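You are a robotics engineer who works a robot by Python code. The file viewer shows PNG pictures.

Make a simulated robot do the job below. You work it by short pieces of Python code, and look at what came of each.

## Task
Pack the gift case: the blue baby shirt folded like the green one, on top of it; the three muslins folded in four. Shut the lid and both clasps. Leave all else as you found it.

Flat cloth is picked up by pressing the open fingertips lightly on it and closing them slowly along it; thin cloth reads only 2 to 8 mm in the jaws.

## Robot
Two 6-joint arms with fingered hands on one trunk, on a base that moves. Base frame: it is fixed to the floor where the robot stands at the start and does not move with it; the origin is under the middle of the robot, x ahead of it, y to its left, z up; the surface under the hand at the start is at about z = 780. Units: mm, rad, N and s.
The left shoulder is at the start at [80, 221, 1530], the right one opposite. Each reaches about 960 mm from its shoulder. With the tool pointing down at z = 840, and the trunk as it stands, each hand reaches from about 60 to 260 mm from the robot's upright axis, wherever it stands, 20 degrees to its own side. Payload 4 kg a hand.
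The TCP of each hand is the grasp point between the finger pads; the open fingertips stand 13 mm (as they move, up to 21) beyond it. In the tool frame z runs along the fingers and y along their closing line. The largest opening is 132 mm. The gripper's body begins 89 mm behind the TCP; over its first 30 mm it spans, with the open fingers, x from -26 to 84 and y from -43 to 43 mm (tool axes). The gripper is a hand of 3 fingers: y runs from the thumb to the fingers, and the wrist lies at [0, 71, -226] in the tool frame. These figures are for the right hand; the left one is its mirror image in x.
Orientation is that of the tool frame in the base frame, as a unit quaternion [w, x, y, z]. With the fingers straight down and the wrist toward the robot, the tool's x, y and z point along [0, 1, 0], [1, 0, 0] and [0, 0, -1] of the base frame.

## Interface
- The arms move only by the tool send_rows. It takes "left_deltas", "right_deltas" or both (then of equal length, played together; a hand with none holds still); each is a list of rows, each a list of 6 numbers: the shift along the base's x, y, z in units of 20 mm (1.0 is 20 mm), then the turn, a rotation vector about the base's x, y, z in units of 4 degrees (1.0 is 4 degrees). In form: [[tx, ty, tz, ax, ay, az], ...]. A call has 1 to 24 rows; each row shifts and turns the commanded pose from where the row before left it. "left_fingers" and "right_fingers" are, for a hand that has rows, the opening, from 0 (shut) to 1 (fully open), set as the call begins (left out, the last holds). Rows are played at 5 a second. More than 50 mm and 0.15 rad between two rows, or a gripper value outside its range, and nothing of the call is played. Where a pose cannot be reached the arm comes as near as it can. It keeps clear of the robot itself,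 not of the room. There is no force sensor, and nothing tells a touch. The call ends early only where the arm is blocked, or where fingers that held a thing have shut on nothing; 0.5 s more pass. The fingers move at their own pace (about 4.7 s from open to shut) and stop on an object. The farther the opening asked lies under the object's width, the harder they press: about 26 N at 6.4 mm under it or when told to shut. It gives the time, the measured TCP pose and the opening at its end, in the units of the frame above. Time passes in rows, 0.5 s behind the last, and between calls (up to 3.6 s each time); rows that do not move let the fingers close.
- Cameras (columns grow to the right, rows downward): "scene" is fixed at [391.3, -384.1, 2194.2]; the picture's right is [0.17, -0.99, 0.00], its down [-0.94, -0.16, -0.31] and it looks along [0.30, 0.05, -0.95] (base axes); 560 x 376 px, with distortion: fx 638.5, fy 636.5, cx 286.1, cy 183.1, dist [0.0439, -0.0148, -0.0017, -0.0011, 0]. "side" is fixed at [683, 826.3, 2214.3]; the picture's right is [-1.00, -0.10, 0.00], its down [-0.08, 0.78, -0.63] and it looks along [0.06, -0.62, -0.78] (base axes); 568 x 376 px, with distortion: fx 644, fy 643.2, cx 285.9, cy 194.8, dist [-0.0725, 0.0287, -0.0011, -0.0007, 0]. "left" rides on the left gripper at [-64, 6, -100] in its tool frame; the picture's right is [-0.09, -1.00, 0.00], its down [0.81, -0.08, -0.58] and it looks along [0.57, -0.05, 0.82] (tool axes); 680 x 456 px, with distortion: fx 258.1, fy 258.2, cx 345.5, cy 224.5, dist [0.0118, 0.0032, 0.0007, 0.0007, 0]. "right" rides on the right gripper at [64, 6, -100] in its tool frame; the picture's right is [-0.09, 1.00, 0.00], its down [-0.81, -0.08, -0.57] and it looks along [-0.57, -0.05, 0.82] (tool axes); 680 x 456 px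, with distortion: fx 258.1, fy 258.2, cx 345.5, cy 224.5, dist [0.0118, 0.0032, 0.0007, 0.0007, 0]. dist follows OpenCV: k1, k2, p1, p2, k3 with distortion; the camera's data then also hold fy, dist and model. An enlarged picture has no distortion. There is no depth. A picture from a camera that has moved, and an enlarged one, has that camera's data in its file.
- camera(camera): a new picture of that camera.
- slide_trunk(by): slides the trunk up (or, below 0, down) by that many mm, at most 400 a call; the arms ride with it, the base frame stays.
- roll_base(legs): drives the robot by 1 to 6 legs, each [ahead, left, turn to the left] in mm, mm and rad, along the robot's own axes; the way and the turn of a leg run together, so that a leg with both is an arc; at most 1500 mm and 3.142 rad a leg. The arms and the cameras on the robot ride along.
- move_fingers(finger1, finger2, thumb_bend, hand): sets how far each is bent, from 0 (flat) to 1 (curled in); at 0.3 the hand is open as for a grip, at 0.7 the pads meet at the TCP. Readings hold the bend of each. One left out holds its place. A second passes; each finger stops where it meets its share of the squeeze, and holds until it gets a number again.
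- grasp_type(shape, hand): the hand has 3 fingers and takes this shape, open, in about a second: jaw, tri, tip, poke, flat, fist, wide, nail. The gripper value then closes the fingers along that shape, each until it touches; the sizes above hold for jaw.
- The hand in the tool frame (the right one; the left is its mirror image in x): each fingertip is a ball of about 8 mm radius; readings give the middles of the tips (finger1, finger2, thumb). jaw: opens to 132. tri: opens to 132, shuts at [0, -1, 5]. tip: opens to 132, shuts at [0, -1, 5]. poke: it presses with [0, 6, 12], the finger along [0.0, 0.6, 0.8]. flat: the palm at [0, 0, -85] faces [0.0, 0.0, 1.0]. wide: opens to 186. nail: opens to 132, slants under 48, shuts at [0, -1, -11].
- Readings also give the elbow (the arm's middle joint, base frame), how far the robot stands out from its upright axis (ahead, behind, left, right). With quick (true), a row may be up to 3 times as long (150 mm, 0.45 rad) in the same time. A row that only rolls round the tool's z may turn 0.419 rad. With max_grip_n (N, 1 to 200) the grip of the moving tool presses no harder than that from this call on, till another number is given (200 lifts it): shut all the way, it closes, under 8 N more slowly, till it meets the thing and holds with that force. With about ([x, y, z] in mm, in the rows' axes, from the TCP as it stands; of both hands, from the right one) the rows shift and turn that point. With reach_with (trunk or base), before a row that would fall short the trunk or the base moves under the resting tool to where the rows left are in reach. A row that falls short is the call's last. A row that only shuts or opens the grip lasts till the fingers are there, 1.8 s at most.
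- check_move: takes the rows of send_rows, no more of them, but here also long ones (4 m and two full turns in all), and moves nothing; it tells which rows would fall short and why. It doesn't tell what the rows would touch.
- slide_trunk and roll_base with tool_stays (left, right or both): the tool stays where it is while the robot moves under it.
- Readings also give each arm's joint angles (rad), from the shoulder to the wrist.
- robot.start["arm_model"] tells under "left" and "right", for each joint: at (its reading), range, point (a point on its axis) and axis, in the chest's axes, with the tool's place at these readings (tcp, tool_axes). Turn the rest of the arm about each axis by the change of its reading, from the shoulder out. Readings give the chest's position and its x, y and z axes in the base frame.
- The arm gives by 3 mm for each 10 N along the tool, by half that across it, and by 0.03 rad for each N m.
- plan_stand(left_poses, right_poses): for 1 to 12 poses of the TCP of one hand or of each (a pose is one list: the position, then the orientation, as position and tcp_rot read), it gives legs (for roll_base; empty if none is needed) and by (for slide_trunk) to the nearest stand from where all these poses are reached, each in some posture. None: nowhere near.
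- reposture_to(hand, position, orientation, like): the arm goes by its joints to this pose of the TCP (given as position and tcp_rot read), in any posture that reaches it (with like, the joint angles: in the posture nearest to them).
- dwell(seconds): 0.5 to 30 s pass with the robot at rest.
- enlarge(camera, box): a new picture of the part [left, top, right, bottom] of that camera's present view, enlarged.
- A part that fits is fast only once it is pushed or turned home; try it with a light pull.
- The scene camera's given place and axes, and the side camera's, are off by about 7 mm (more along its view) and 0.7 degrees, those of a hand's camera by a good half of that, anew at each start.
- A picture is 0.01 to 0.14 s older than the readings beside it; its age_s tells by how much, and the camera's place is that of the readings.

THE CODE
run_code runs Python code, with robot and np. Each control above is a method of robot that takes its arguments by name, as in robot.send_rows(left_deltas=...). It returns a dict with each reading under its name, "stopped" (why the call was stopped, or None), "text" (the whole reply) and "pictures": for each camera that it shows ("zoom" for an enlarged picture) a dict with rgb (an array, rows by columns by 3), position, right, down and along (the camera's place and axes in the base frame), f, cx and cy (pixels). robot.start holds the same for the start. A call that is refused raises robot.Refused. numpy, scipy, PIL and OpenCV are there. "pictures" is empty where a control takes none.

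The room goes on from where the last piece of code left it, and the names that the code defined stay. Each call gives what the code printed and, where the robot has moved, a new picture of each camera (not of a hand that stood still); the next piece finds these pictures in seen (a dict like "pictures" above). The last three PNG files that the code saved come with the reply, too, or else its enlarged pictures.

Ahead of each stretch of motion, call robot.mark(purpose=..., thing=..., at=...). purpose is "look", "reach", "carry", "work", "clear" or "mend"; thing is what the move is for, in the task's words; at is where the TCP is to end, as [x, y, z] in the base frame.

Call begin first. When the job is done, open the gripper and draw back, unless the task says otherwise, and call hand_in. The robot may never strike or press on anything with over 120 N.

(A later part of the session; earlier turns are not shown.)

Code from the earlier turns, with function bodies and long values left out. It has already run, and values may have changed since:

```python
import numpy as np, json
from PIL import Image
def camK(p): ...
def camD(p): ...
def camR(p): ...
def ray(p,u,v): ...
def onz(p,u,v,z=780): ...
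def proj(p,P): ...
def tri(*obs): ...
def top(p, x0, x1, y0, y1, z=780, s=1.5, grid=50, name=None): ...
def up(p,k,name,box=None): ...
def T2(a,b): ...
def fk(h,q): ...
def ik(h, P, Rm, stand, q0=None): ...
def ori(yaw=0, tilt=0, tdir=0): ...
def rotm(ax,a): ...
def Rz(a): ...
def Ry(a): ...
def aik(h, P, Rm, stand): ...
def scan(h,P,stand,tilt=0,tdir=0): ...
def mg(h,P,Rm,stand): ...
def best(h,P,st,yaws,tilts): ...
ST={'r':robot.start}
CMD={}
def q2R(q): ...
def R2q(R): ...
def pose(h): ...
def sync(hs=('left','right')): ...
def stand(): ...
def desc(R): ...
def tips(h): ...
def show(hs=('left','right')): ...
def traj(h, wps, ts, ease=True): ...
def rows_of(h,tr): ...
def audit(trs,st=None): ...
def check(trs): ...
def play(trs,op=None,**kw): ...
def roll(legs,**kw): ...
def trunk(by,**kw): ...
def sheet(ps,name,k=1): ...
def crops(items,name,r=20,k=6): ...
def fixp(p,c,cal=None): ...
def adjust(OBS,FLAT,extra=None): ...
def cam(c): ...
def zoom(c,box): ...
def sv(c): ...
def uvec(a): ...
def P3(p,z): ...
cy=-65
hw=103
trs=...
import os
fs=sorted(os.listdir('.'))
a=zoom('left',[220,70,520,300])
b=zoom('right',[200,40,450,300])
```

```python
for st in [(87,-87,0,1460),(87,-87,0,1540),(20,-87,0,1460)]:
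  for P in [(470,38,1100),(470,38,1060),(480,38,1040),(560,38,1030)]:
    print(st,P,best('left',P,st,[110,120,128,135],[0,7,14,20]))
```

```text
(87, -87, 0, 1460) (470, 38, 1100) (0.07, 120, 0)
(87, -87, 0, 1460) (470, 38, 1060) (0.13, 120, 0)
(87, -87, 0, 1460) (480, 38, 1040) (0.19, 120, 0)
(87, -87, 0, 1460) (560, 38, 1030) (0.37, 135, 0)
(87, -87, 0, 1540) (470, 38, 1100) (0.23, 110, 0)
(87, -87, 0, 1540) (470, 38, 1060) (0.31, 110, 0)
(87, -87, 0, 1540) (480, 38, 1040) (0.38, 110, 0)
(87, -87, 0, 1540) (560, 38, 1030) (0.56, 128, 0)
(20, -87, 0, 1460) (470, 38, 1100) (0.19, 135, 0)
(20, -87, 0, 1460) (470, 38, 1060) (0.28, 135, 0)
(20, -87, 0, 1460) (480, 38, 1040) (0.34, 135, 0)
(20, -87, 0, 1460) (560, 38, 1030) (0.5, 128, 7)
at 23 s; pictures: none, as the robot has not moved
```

```python
robot.mark(purpose='mend',thing='blue baby shirt',at=[468,38,1055])
def both(wps,ts,cy,hw,ease=True):
    # wps: (x,z,yaw,tilt)
    return {h:traj(h,[((x,cy+s*hw,z),ori(s*yw,tl)) for x,z,yw,tl in wps],ts,ease) for h,s in (('left',1),('right',-1))}
trs=both([(610,1060,126,6),(500,1078,120,0),(466,1055,120,0)],[6,11,14],cy,hw)
audit(trs); play(trs); show()
```

```text
left rows 14 max step 26.7 mm 0.032 rad min margin 0.13 at row 13 min slack 186 [-0.13 -0.15  0.    2.44  0.55 -1.78  2.49]
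right rows 14 max step 26.7 mm 0.032 rad min margin 0.15 at row 13 min slack 181 [-0.29 -0.13  0.    2.41  0.47 -1.72  2.59]
t 26.6 stopped None stand [  87.5  -86.7    0.  1460.2]
left [ 467.3   38.2 1055.5] err [1.3 0.2 0.5] (119.9, 0.2, -30) open 0.0 bend [0.71, 0.72, 0.71] tips [[-11.9, 3.8, 6.4], [11.9, 2.8, 5.5], [-0.8, -7.5, 4.4]] tipz [1049.1 1050.  1051.1] q [-0.138, -0.152, 0.0, 2.443, 0.546, -1.78, 2.487]
right [ 467.  -167.5 1054.7] err [ 1.   0.5 -0.3] (-120.1, 0.1, -15) open 0.0 bend [0.71, 0.72, 0.72] tips [[11.7, 4.8, 4.1], [-11.3, 3.8, 2.7], [-0.2, -6.7, 3.5]] tipz [1050.6 1052.  1051.2] q [-0.29, -0.131, 0.0, 2.423, 0.461, -1.724, 2.592]
at 27 s; pictures: scene, right, left, side
```

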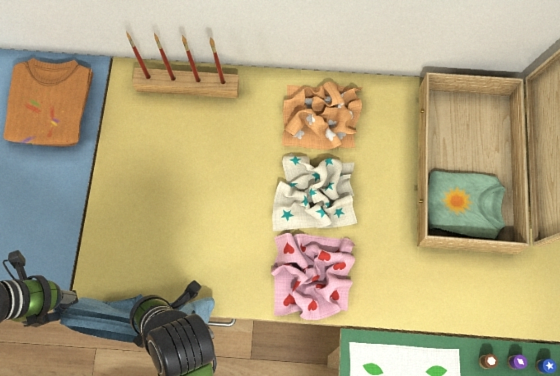

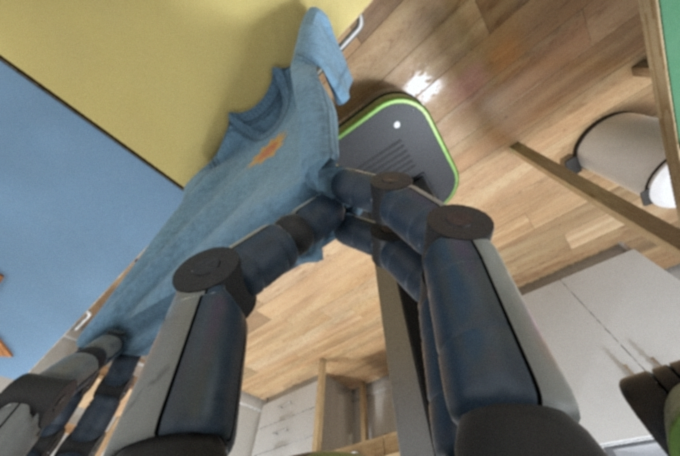

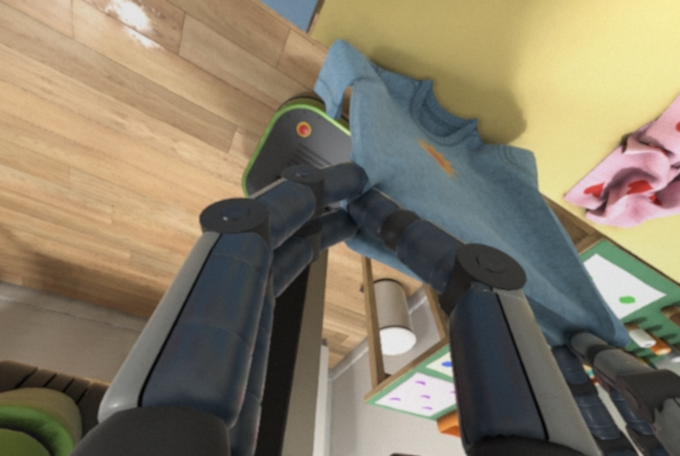

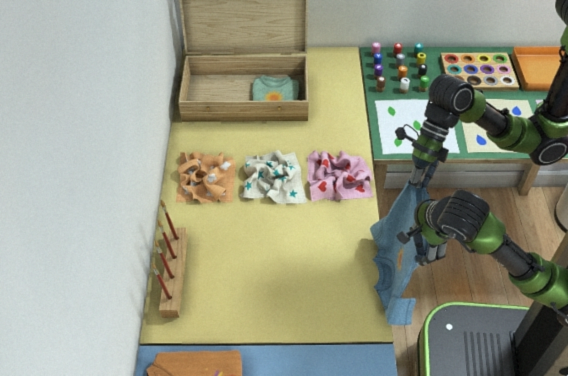

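```python
robot.mark(purpose='mend',thing='blue baby shirt',at=[390,38,1020])
roll([[-75,0,0]]); trunk(-35); show()
```

```text
t 29.5 stopped None stand [ 1.6000e+01 -8.6400e+01 -7.0000e-03  1.4254e+03]
left [ 392.6   37.3 1020.7] err [0. 0. 0.] (119.7, 0.2, -30) open 0.0 bend [0.71, 0.72, 0.71] tips [[-11.9, 3.8, 6.4], [11.9, 2.8, 5.5], [-0.8, -7.5, 4.4]] tipz [1014.3 1015.2 1016.3] q [-0.138, -0.152, 0.0, 2.445, 0.546, -1.78, 2.487]
right [ 392.4 -168.2 1020.6] err [0. 0. 0.] (-120.2, 0.1, -15) open 0.0 bend [0.71, 0.72, 0.72] tips [[11.7, 4.8, 4.1], [-11.3, 3.8, 2.7], [-0.2, -6.7, 3.5]] tipz [1016.5 1017.9 1017.1] q [-0.29, -0.129, 0.0, 2.423, 0.461, -1.726, 2.594]
at 30 s; pictures: scene, right, left, side
```

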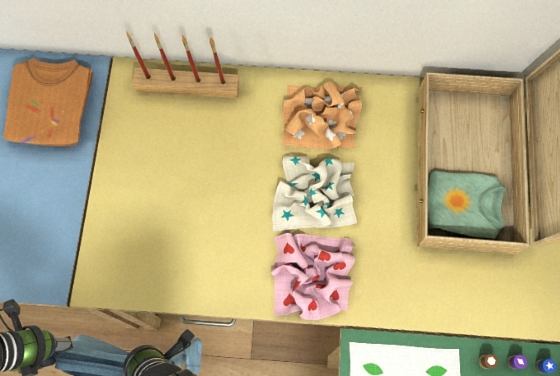

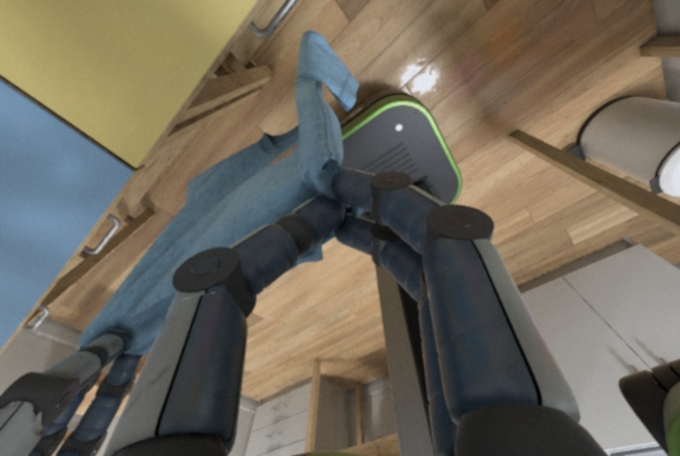

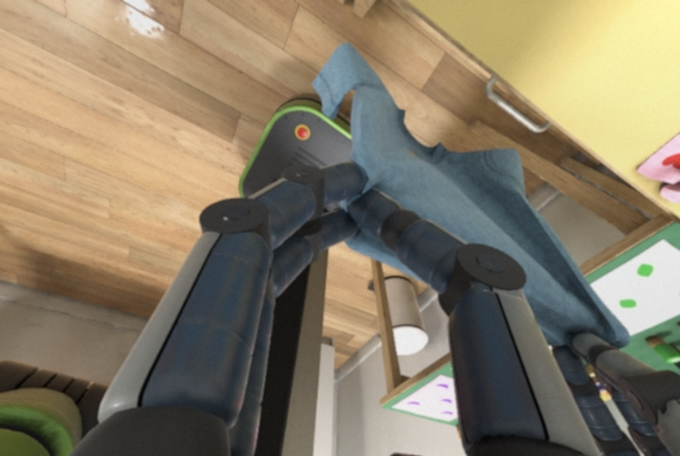

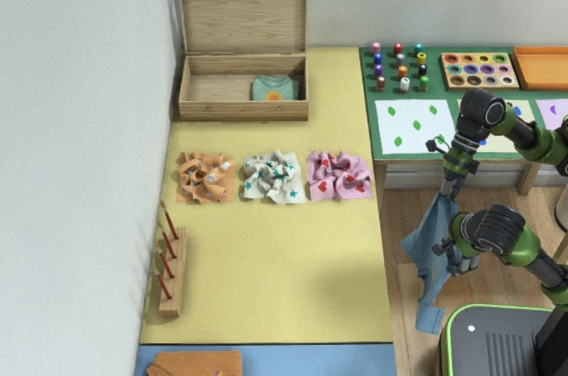

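```python
robot.mark(purpose='work',thing='blue baby shirt',at=[890,38,815])
roll([[168,0,0.007]]); show()
trs=both([(690,950,128,4)],[8],cy,hw); audit(trs); play(trs)
trunk(-105,tool_stays='both'); show()
```

```text
t 32.0 stopped None stand [ 1.7970e+02 -8.3900e+01  6.0000e-03  1.4257e+03]
left [ 556.8   40.1 1020.3] err [0. 0. 0.] (120.0, 0.2, 15) open 0.0 bend [0.71, 0.72, 0.71] tips [[-11.9, 3.8, 6.4], [11.9, 2.8, 5.5], [-0.8, -7.5, 4.4]] tipz [1013.9 1014.8 1015.9] q [-0.136, -0.155, 0.0, 2.443, 0.548, -1.778, 2.484]
right [ 557.3 -165.7 1020.4] err [0. 0. 0.] (-119.9, 0.1, -15) open 0.0 bend [0.71, 0.72, 0.72] tips [[11.7, 4.8, 4.1], [-11.3, 3.8, 2.7], [-0.2, -6.7, 3.5]] tipz [1016.3 1017.7 1016.9] q [-0.291, -0.131, 0.0, 2.423, 0.459, -1.723, 2.592]
left rows 8 max step 21.5 mm 0.022 rad min margin 0.16 at row 0 min slack 269 [-0.14 -0.14  0.    2.41  0.54 -1.75  2.48]
right rows 8 max step 21.5 mm 0.022 rad min margin 0.17 at row 0 min slack 266 [-0.27 -0.12  0.    2.39  0.46 -1.7   2.58]
t 36.2 stopped None stand [ 1.7970e+02 -8.3900e+01  6.0000e-03  1.3211e+03]
left [690.1  37.7 950.4] err [0. 0. 0.] (127.8, 3.9, 0) open 0.0 bend [0.71, 0.72, 0.71] tips [[-11.9, 3.8, 6.4], [11.9, 2.8, 5.5], [-0.8, -7.5, 4.4]] tipz [944.5 944.2 946.4] q [-0.119, 0.176, 0.0, 2.182, 0.478, -1.738, 2.56]
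right [ 691.1 -167.6  949.9] err [0. 0. 0.] (-128.2, 4.0, 3) open 0.0 bend [0.71, 0.72, 0.72] tips [[11.7, 4.8, 4.1], [-11.3, 3.8, 2.7], [-0.2, -6.7, 3.5]] tipz [946.2 946.4 946.7] q [-0.215, 0.185, 0.0, 2.166, 0.412, -1.696, 2.628]
at 36 s; pictures: scene, right, left, side
```

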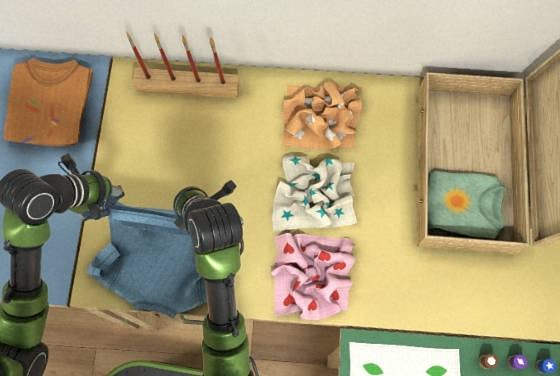

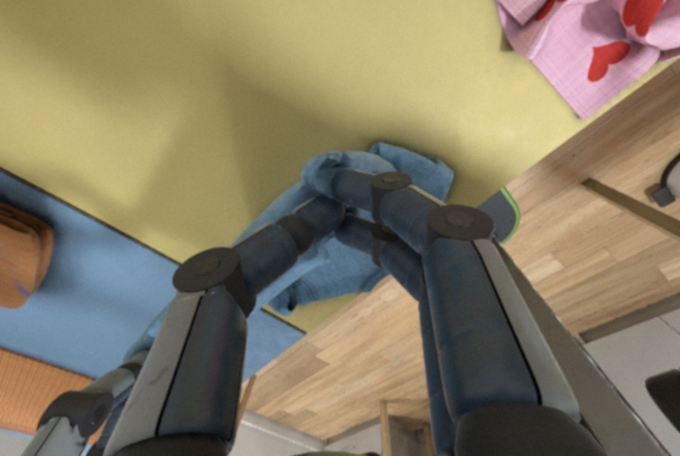

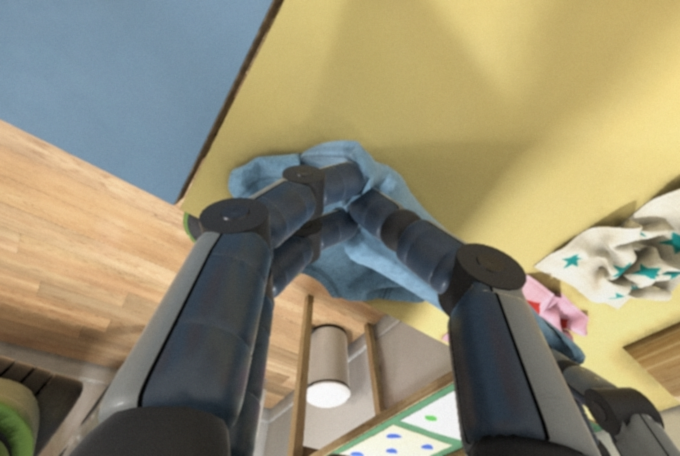

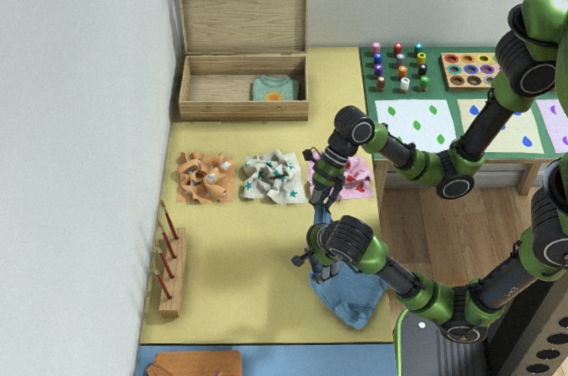

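```python
trs=both([(810,868,142,0),(895,812,150,0)],[6,13],cy,hw+2); audit(trs); play(trs); show()
B1=[cam('left'),cam('right')]
robot.mark(purpose='clear',thing='blue baby shirt',at=[915,55,860])
trs=both([(897,812,150,0),(903,814,150,0)],[3,6],cy,hw+4,ease=False); play(trs,op={'left':44,'right':44})
trs=both([(915,875,140,0)],[6],cy,hw+22); audit(trs); play(trs); show()
```

```text
left rows 13 max step 29.8 mm 0.046 rad min margin 0.32 at row 0 min slack 77 [-0.12  0.19  0.    2.12  0.46 -1.69  2.56]
right rows 13 max step 29.5 mm 0.045 rad min margin 0.27 at row 12 min slack 75 [-0.16  0.57  0.    1.13  0.26 -1.05  2.74]
t 39.3 stopped None stand [ 1.7970e+02 -8.3900e+01  6.0000e-03  1.3213e+03]
left [895.1  39.6 811. ] err [ 0.1 -0.4 -1. ] (150.3, 0.4, -41) open 0.0 bend [0.71, 0.72, 0.71] tips [[-11.9, 3.8, 6.4], [11.9, 2.8, 5.5], [-0.8, -7.5, 4.4]] tipz [804.6 805.5 806.6] q [-0.11, 0.55, 0.0, 1.18, 0.3, -1.086, 2.676]
right [ 894.6 -169.9  811.4] err [-0.4  0.1 -0.6] (-149.6, 0.3, -146) open 0.0 bend [0.71, 0.72, 0.72] tips [[11.7, 4.8, 4.1], [-12.2, 3.1, 3.2], [-0.2, -6.7, 3.5]] tipz [807.3 808.2 807.9] q [-0.169, 0.567, 0.0, 1.157, 0.257, -1.07, 2.738]
left rows 6 max step 12.9 mm 0.035 rad min margin 0.36 at row 0 min slack 72 [-0.1   0.6   0.    1.12  0.32 -1.08  2.64]
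right rows 6 max step 12.9 mm 0.035 rad min margin 0.30 at row 0 min slack 70 [-0.15  0.6   0.    1.1   0.28 -1.06  2.7 ]
t 43.2 stopped None stand [ 1.7970e+02 -8.3900e+01  6.0000e-03  1.3213e+03]
left [915.6  60.2 874.8] err [ 0.6  0.2 -0.2] (140.3, 0.3, -38) open 43.8 bend [0.57, 0.57, 0.57] tips [[-12.2, 29.8, 5.1], [12.3, 30.6, 5.1], [-0.4, -31.4, 3.7]] tipz [869.6 869.6 871.2] q [-0.054, 0.651, 0.0, 1.196, 0.419, -1.272, 2.492]
right [ 914.8 -190.3  874.3] err [-0.2 -0.3 -0.7] (-139.8, 0.2, -115) open 46.1 bend [0.56, 0.57, 0.56] tips [[11.9, 30.4, 4.7], [-12.8, 30.4, 5.7], [-0.5, -31.4, 3.3]] tipz [869.7 868.7 870.9] q [-0.113, 0.658, 0.0, 1.183, 0.38, -1.253, 2.546]
at 43 s; pictures: scene, right, left, side
```

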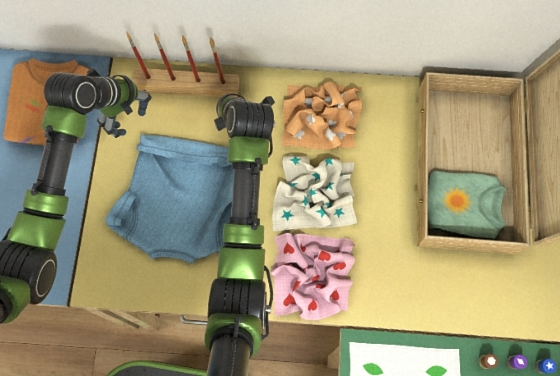

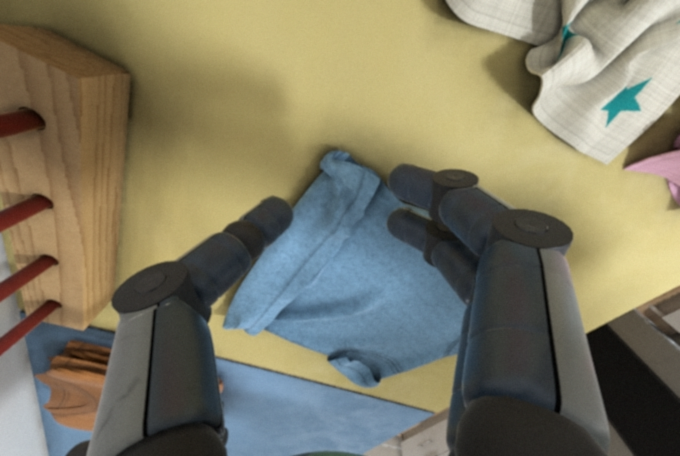

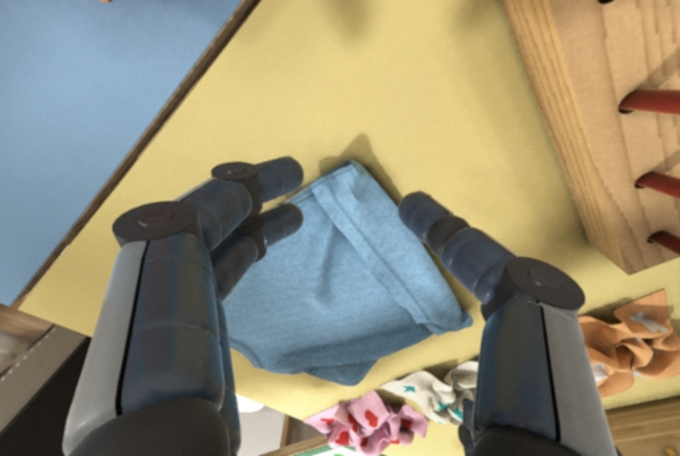

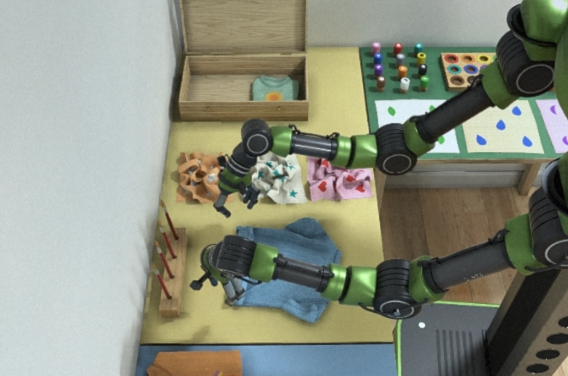

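```python
a=zoom('scene',[95,120,275,275]); b=zoom('side',[205,205,365,335]); sheet([a,b],'a.png',1.3)
c=zoom('left',[220,140,490,400]); d=zoom('right',[210,130,480,400]); sheet([c,d],'b.png')
top(a,580,980,-300,170,z=785,s=2,name='c.png')
```

```text
at 43 s; pictures: a.png, b.png, c.png
```

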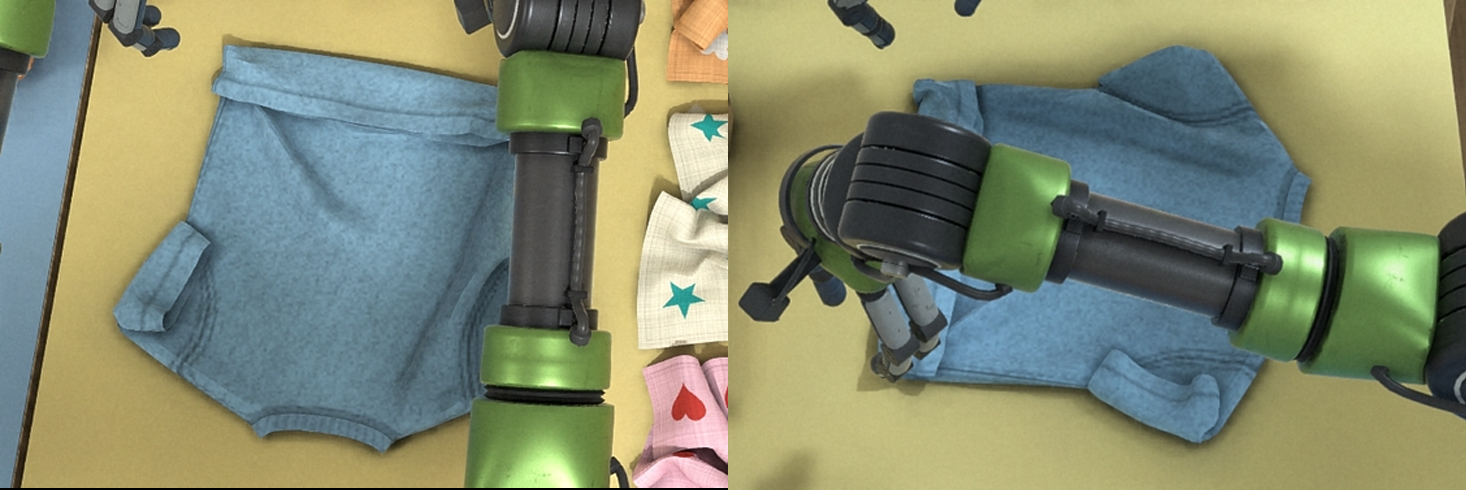

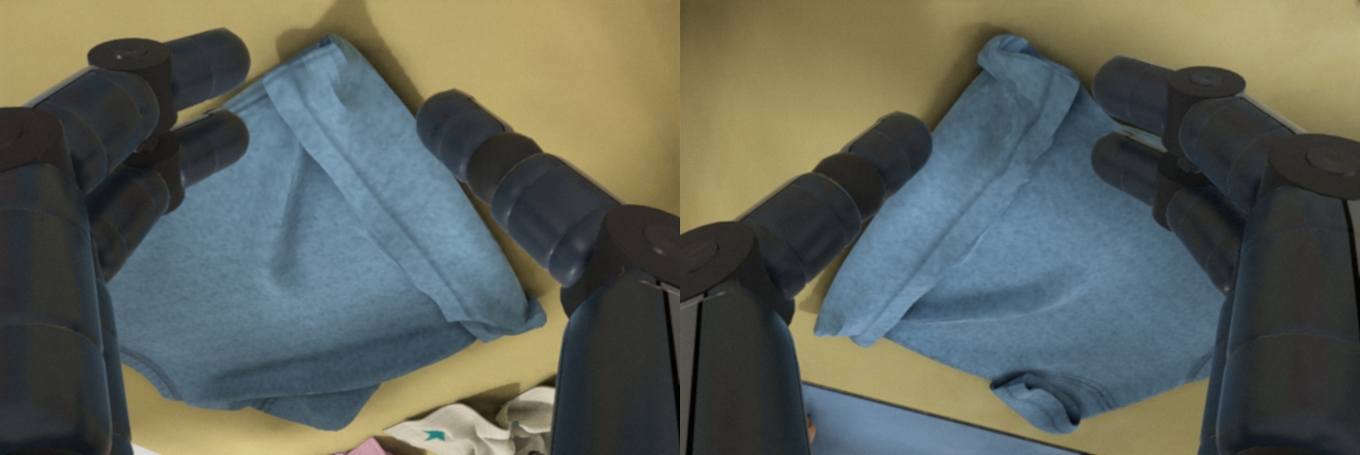

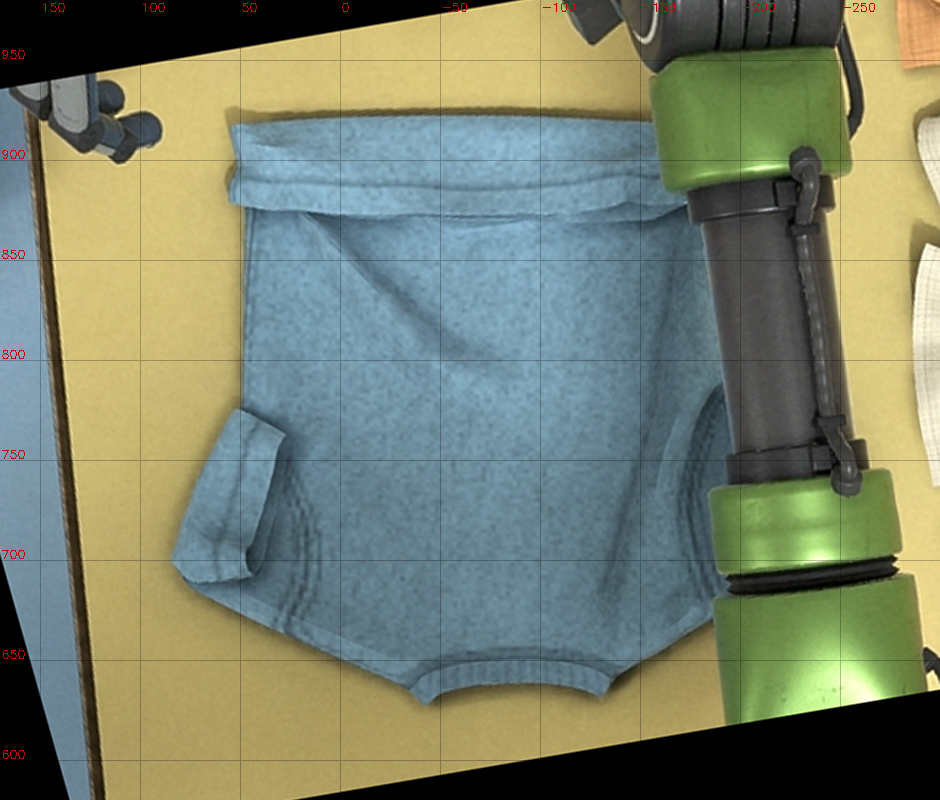

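```python
i1=top(b,580,980,-330,150,z=785,s=1.5); i2=top(sv('right'),580,980,-330,150,z=785,s=1.5); i3=top(sv('left'),580,980,-330,150,z=785,s=1.5)
Image.fromarray(np.concatenate([i1,i2],1)).save('a.png'); Image.fromarray(i3).save('b.png')
e=zoom('side',[250,208,350,274]); up(e,2,'c.png')
```

```text
at 43 s; pictures: a.png, b.png, c.png
```

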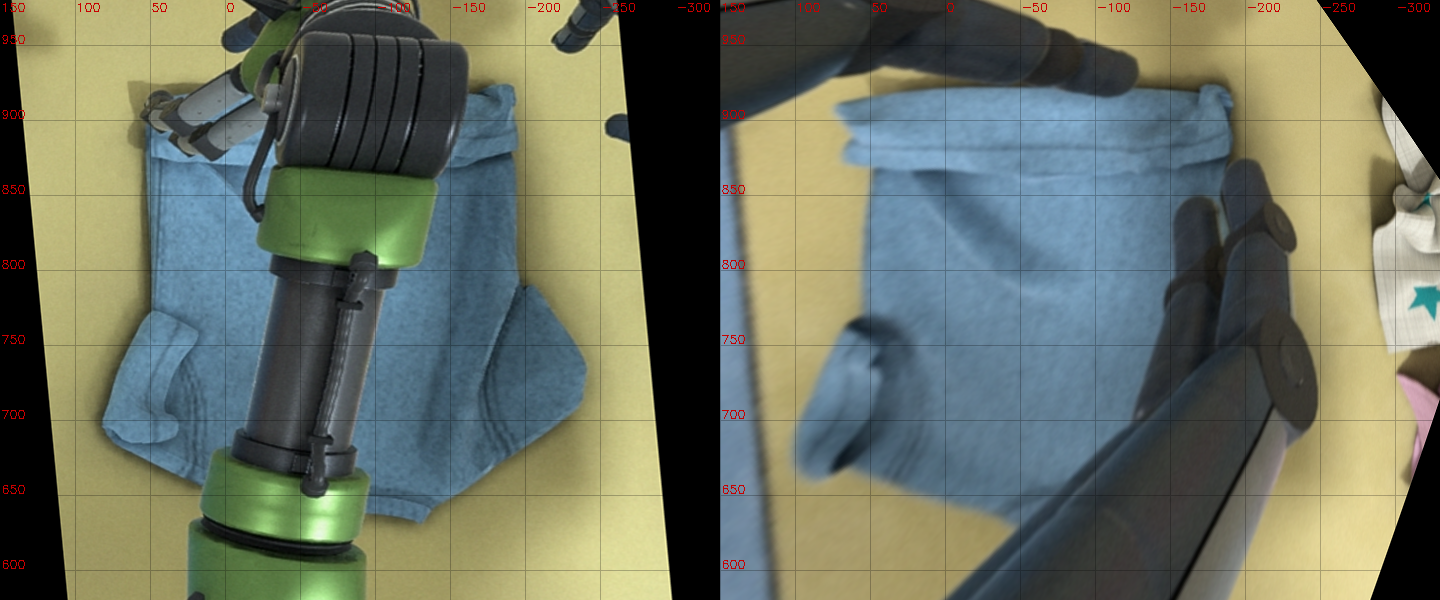

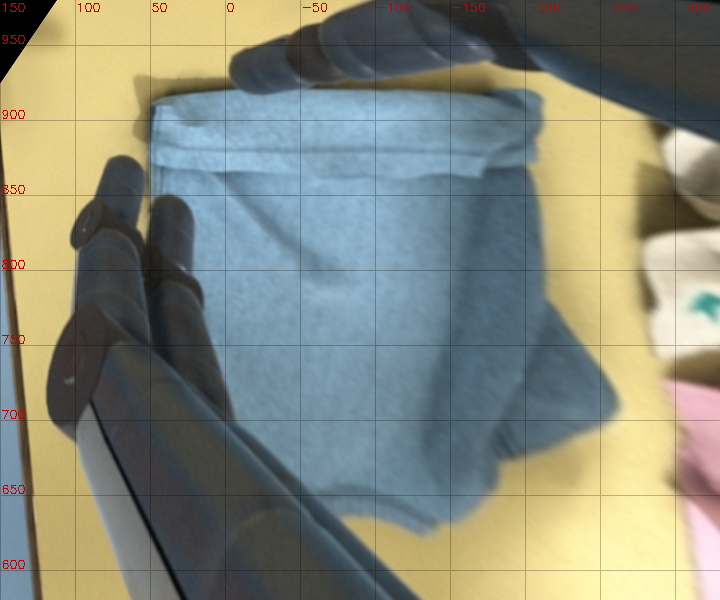

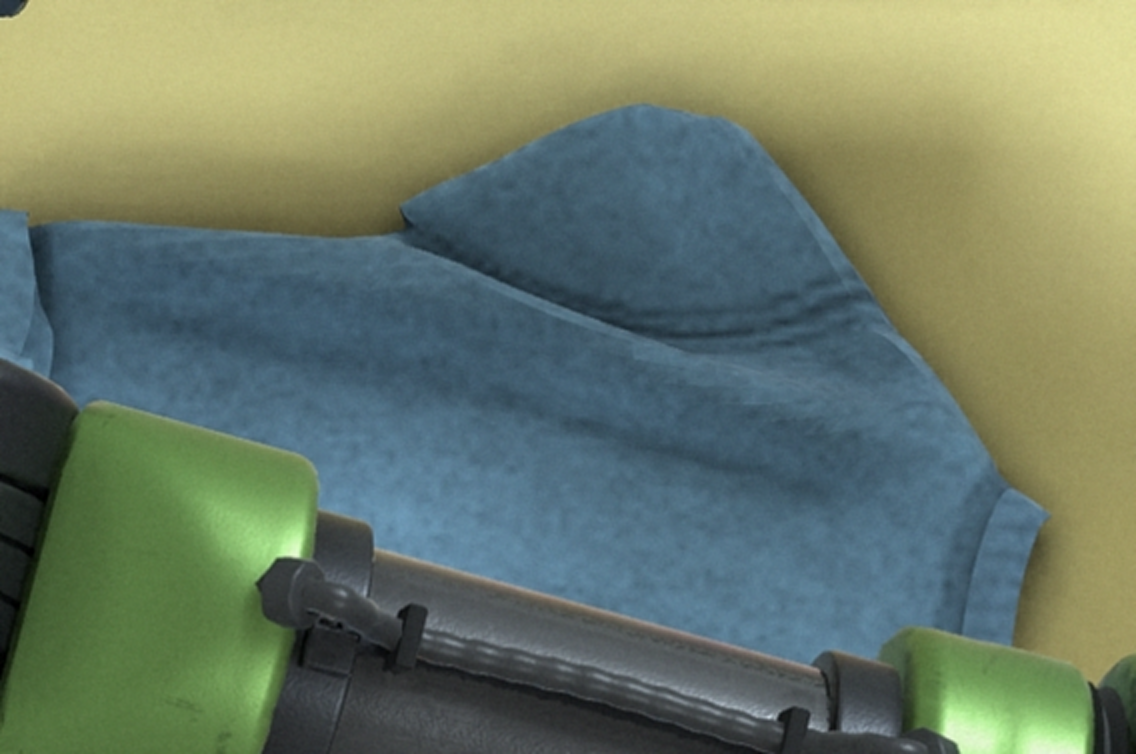

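```python
robot.mark(purpose='mend',thing='blue baby shirt',at=[861,20,795])
yl,yr=162,-159
gL=np.array([861,21,794.5]); gR=np.array([863,-168,794.5])
RL=ori(yl,3,yl-180); RR=ori(yr,3,yr+180)
trs={'left':traj('left',[(gL+[4,3,22],RL),(gL,None)],[5,9]),'right':traj('right',[(gR+[4,-2,22],RR),(gR,None)],[5,9])}
audit(trs); play(trs,op={'left':30,'right':30}); show()
```

```text
left rows 9 max step 24.5 mm 0.087 rad min margin 0.03 at row 6 min slack 87 [-0.18  0.42  0.    1.34  0.12 -1.01  2.98]
right rows 9 max step 22.3 mm 0.076 rad min margin 0.05 at row 4 min slack 85 [-0.19  0.44  0.    1.34  0.14 -1.05  2.95]
t 45.5 stopped None stand [ 1.7960e+02 -8.3900e+01  6.0000e-03  1.3214e+03]
left [862.   20.9 797. ] err [ 1.  -0.1  2.5] (162.2, 3.3, -15) open 30.1 bend [0.61, 0.61, 0.61] tips [[-12.2, 23.0, 4.7], [11.9, 22.7, 4.9], [0.0, -24.3, 4.1]] tipz [791.  790.8 794.3] q [-0.176, 0.412, 0.0, 1.346, 0.108, -1.009, 2.979]
right [ 862.7 -168.3  796.6] err [-0.3 -0.3  2.1] (-158.9, 3.0, 18) open 29.4 bend [0.61, 0.62, 0.61] tips [[12.0, 23.3, 4.4], [-11.3, 22.5, 4.8], [0.4, -24.5, 4.6]] tipz [791.  790.6 793.3] q [-0.199, 0.426, 0.0, 1.325, 0.129, -1.009, 2.951]
at 46 s; pictures: scene, right, left, side
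```

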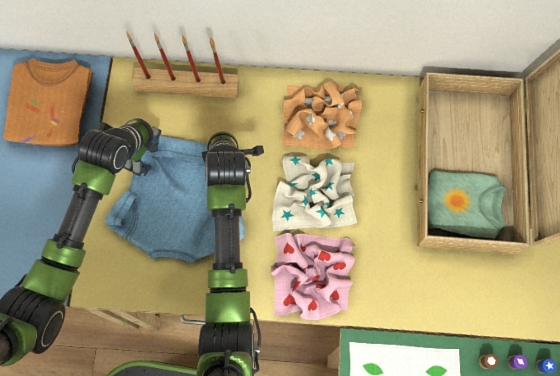

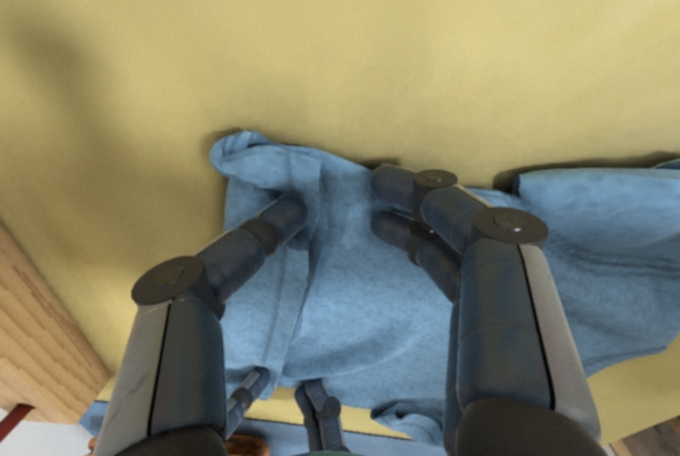

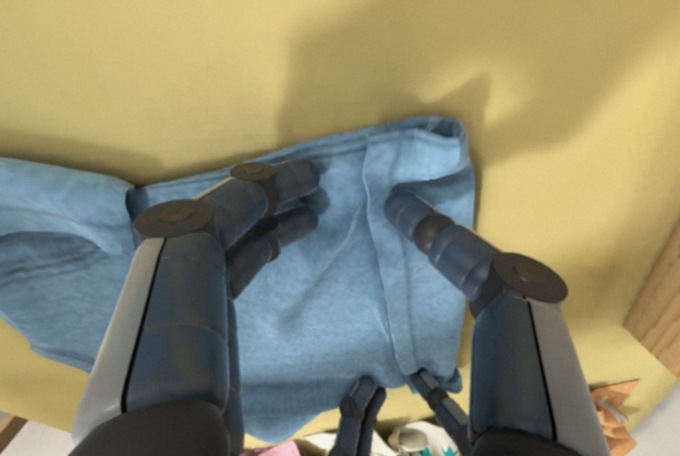

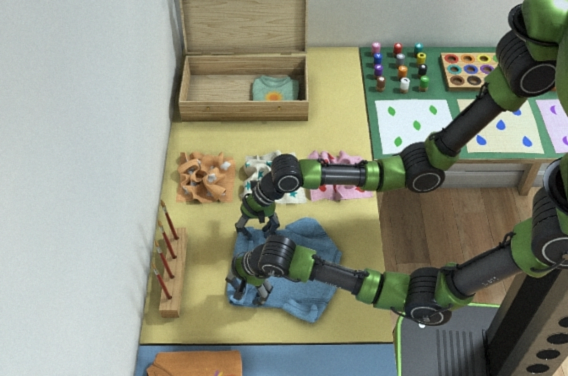

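```python
def spread(w0,w1,tl,z=None):
    n=int(np.ceil((w1-w0)/5.6)); trs={}
    for h,yw in (('left',yl),('right',yr)):
        p=CMD[h][0]-uvec(yw)*(w1-w0)/2
        if z: p[2]=z
        trs[h]=traj(h,[(p,ori(yw,tl,yw-180))],[n],ease=False)
    audit(trs); play(trs,op={'left':w1,'right':w1}); show()
spread(30,76,1.2,794)
```

```text
left rows 9 max step 2.6 mm 0.003 rad min margin 0.02 at row 8 min slack 83 [-0.19  0.51  0.    1.18  0.11 -0.98  2.98]
right rows 9 max step 2.6 mm 0.003 rad min margin 0.05 at row 8 min slack 80 [-0.2   0.52  0.    1.16  0.13 -0.97  2.95]
t 48.0 stopped None stand [ 1.7970e+02 -8.3900e+01  6.0000e-03  1.3213e+03]
left [882.7  13.5 795.9] err [-0.2 -0.4  1.9] (161.9, 1.1, -13) open 29.8 bend [0.62, 0.62, 0.61] tips [[-11.5, 23.0, 5.4], [11.8, 20.8, 5.1], [0.4, -23.0, 4.2]] tipz [790.1 790.4 792.1] q [-0.185, 0.504, 0.0, 1.206, 0.105, -1.0, 2.981]
right [ 883.6 -160.1  795.5] err [-0.9 -0.3  1.5] (-158.8, 0.8, 22) open 30.7 bend [0.61, 0.62, 0.61] tips [[12.0, 23.3, 4.4], [-12.0, 20.4, 4.7], [-0.4, -22.8, 4.3]] tipz [790.8 790.5 791.5] q [-0.208, 0.518, 0.0, 1.182, 0.122, -0.995, 2.955]
at 48 s; pictures: scene, right, left, side
```

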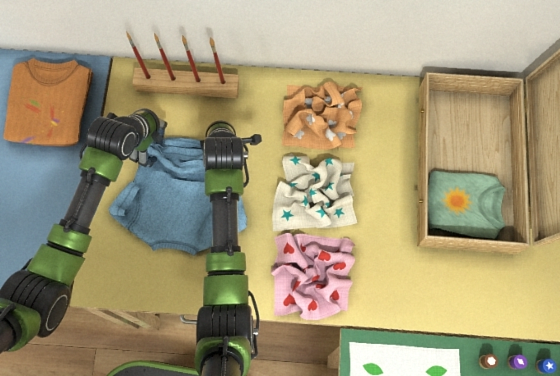

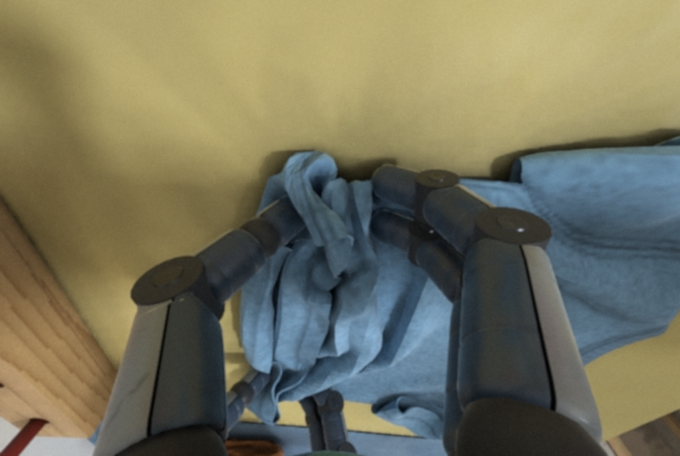

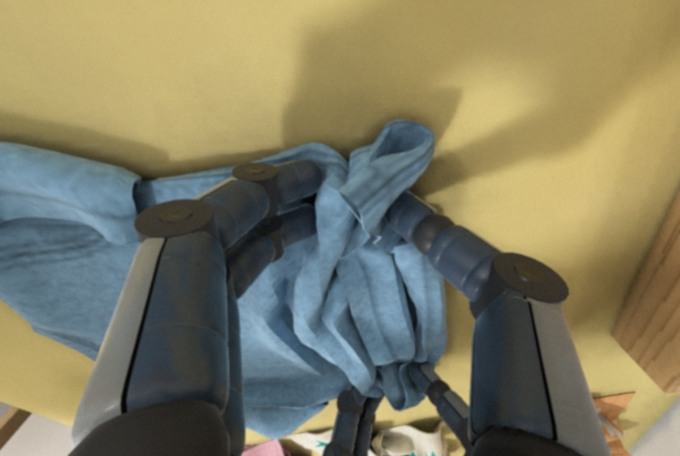

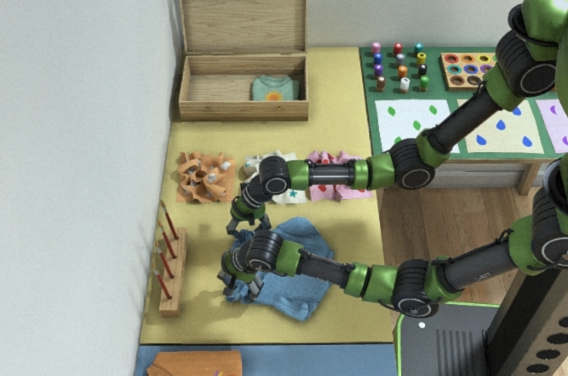

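```python
print(ST['r']['text'])
c=zoom('left',[250,100,500,420]); d=zoom('right',[200,120,470,430]); sheet([c,d],'b.png')
a=zoom('scene',[95,120,275,275]); b=zoom('side',[205,205,365,335]); sheet([a,b],'a.png',1.3)
```

```text
t: 48.0
left_position: [882.7, 13.5, 795.9]
left_tcp_rot: [0.006, -0.587, 0.81, -0.007]
left_opening: 29.8
left_shape: jaw
left_bend: [0.62, 0.62, 0.61]
left_fingertips: [[-11.5, 23.0, 5.4], [11.8, 20.8, 5.1], [0.4, -23.0, 4.2]]
left_joint angles: [-0.185, 0.504, 0.0, 1.206, 0.105, -1.0, 2.981]
left_elbow: [471.0, 98.0, 1012.0]
right_position: [883.6, -160.1, 795.5]
right_tcp_rot: [-0.006, 0.825, -0.565, 0.004]
right_opening: 30.7
right_shape: jaw
right_bend: [0.61, 0.62, 0.61]
right_fingertips: [[12.0, 23.3, 4.4], [-12.0, 20.4, 4.7], [-0.4, -22.8, 4.3]]
right_joint angles: [-0.208, 0.518, 0.0, 1.182, 0.122, -0.995, 2.955]
right_elbow: [476.0, -260.0, 1015.0]
left joints allow a turn about the tool's z of: [1.745, 0.0]
right joints allow a turn about the tool's z of: [0.0, -1.571]
trunk travel left (down, up): [-573.0, 267.0]
robot x, y, heading: [179.7, -83.9, 0.006]
stands out: [770.0, 290.0, 300.0, 310.0]
chest position: [183.8, -85.3, 1321.3]
chest axes: [[1.0, 0.005, -0.002], [-0.005, 1.0, 0.0], [0.002, 0.0, 1.0]]
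at 48 s; pictures: b.png, a.png
```

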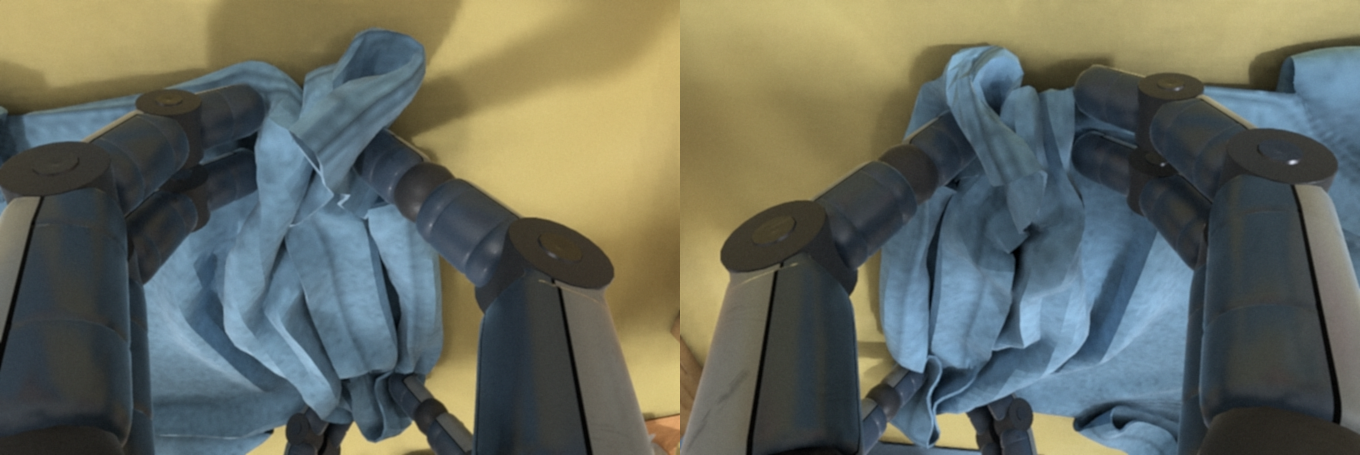

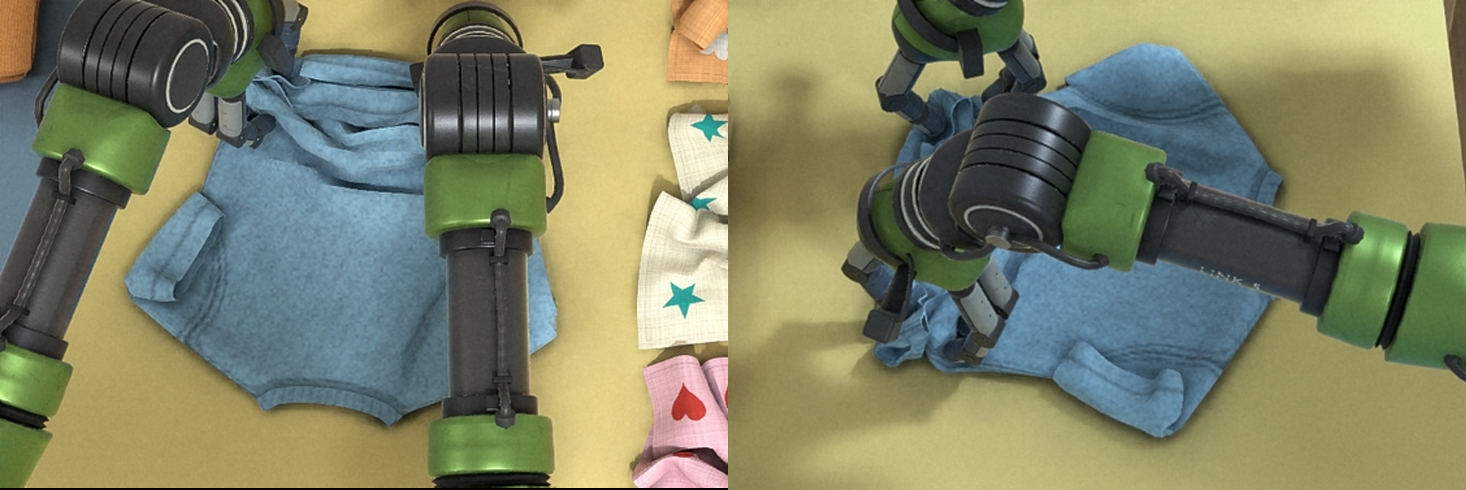

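```python
robot.mark(purpose='mend',thing='blue baby shirt',at=[800,30,890])
trs={}
for h,yw in (('left',yl),('right',yr)):
    p=CMD[h][0]; s=1 if h=='left' else -1
    trs[h]=traj(h,[(p+[0,0,6],ori(yw-2*s)),(p-uvec(yw)*24+[0,0,7],ori(yw-3*s))],[2,10],ease=False)
audit(trs); play(trs,op={'left':80,'right':80}); show()
```

```text
left rows 10 max step 5.2 mm 0.020 rad min margin 0.04 at row 0 min slack 61 [-0.19  0.52  0.    1.18  0.12 -1.    2.96]
right rows 10 max step 5.2 mm 0.020 rad min margin 0.07 at row 0 min slack 58 [-0.2   0.53  0.    1.16  0.14 -0.99  2.93]
t 50.8 stopped None stand [ 1.7960e+02 -8.3900e+01  6.0000e-03  1.3213e+03]
left [905.7   6.3 800.4] err [ 0.  -0.2 -0.6] (159.5, 0.1, 35) open 81.6 bend [0.46, 0.45, 0.45] tips [[-11.8, 47.9, 4.2], [12.2, 49.0, 4.7], [0.2, -49.1, 5.2]] tipz [796.2 795.6 795.3] q [-0.185, 0.592, 0.0, 1.08, 0.136, -0.981, 2.927]
right [ 907.  -151.4  800.3] err [ 0.1 -0.2 -0.7] (-155.7, 0.3, -96) open 79.4 bend [0.46, 0.45, 0.46] tips [[11.3, 48.0, 4.9], [-12.4, 49.5, 4.9], [0.6, -48.8, 4.1]] tipz [795.6 795.5 796.1] q [-0.211, 0.613, 0.0, 1.045, 0.157, -0.976, 2.89]
at 51 s; pictures: scene, right, left, side
```

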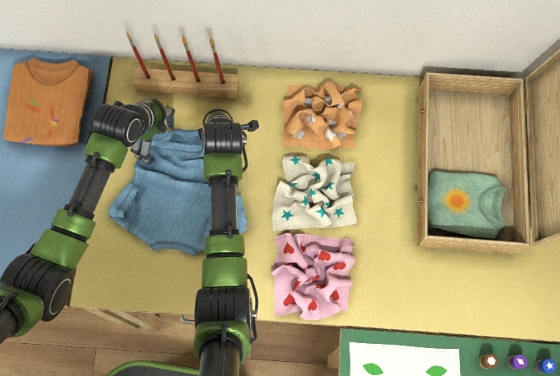

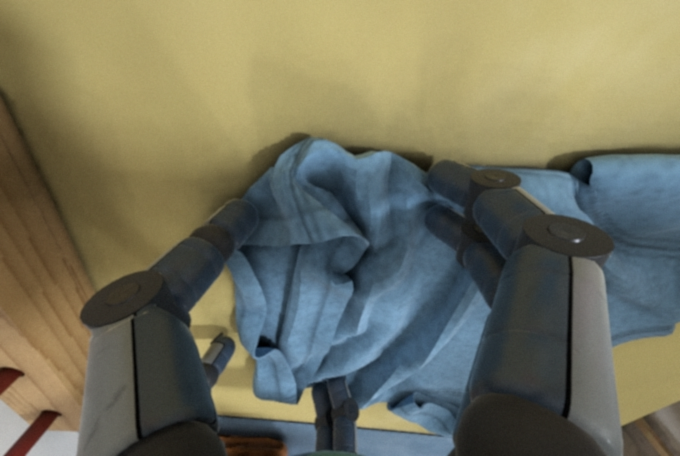

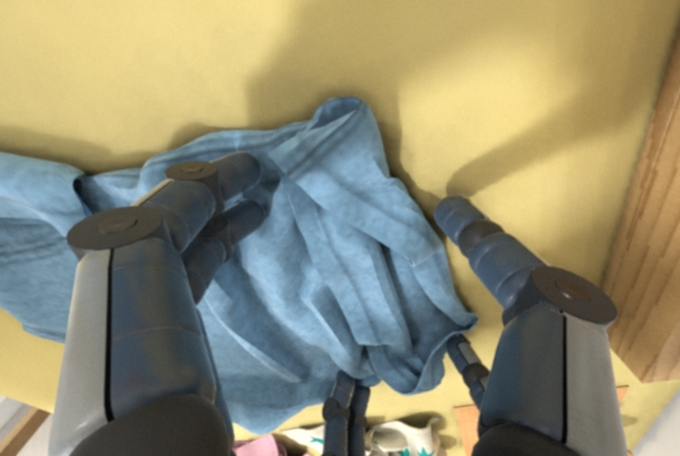

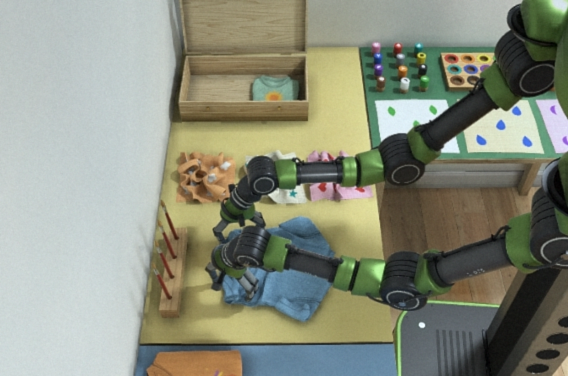

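```python
trs={'left':traj('left',[((905,12,835),ori(155)),((880,70,890),ori(125))],[3,9]),'right':traj('right',[((906,-158,835),ori(-152)),((880,-215,890),ori(-125))],[3,9])}
audit(trs); play(trs,op={'left':40,'right':40}); show()
a=zoom('scene',[95,110,275,265]); b=zoom('side',[195,205,355,335]); sheet([a,b],'a.png',1.3)
c=zoom('left',[250,130,520,420]); d=zoom('right',[180,130,450,420]); sheet([c,d],'b.png')
```

```text
left rows 9 max step 19.0 mm 0.098 rad min margin 0.10 at row 0 min slack 64 [-0.19  0.61  0.    1.06  0.16 -0.98  2.9 ]
right rows 9 max step 18.6 mm 0.088 rad min margin 0.13 at row 0 min slack 61 [-0.2   0.62  0.    1.04  0.17 -0.98  2.87]
t 53.1 stopped None stand [ 1.7960e+02 -8.3900e+01  6.0000e-03  1.3213e+03]
left [880.7  69.8 889.3] err [ 0.7 -0.2 -0.7] (125.2, 0.2, -72) open 39.4 bend [0.58, 0.58, 0.58] tips [[-12.1, 26.1, 5.7], [12.1, 28.2, 5.3], [0.1, -29.3, 3.7]] tipz [883.5 883.9 885.7] q [-0.017, 0.599, 0.0, 1.332, 0.553, -1.482, 2.276]
right [ 881.1 -214.8  889.8] err [ 1.1  0.2 -0.2] (-124.8, 0.3, -62) open 41.0 bend [0.58, 0.58, 0.57] tips [[12.7, 27.7, 5.3], [-12.4, 27.7, 4.8], [0.3, -28.4, 3.2]] tipz [884.6 885.  886.5] q [-0.054, 0.595, 0.0, 1.337, 0.525, -1.466, 2.306]
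at 53 s; pictures: scene, right, left, side, a.png, b.png
```

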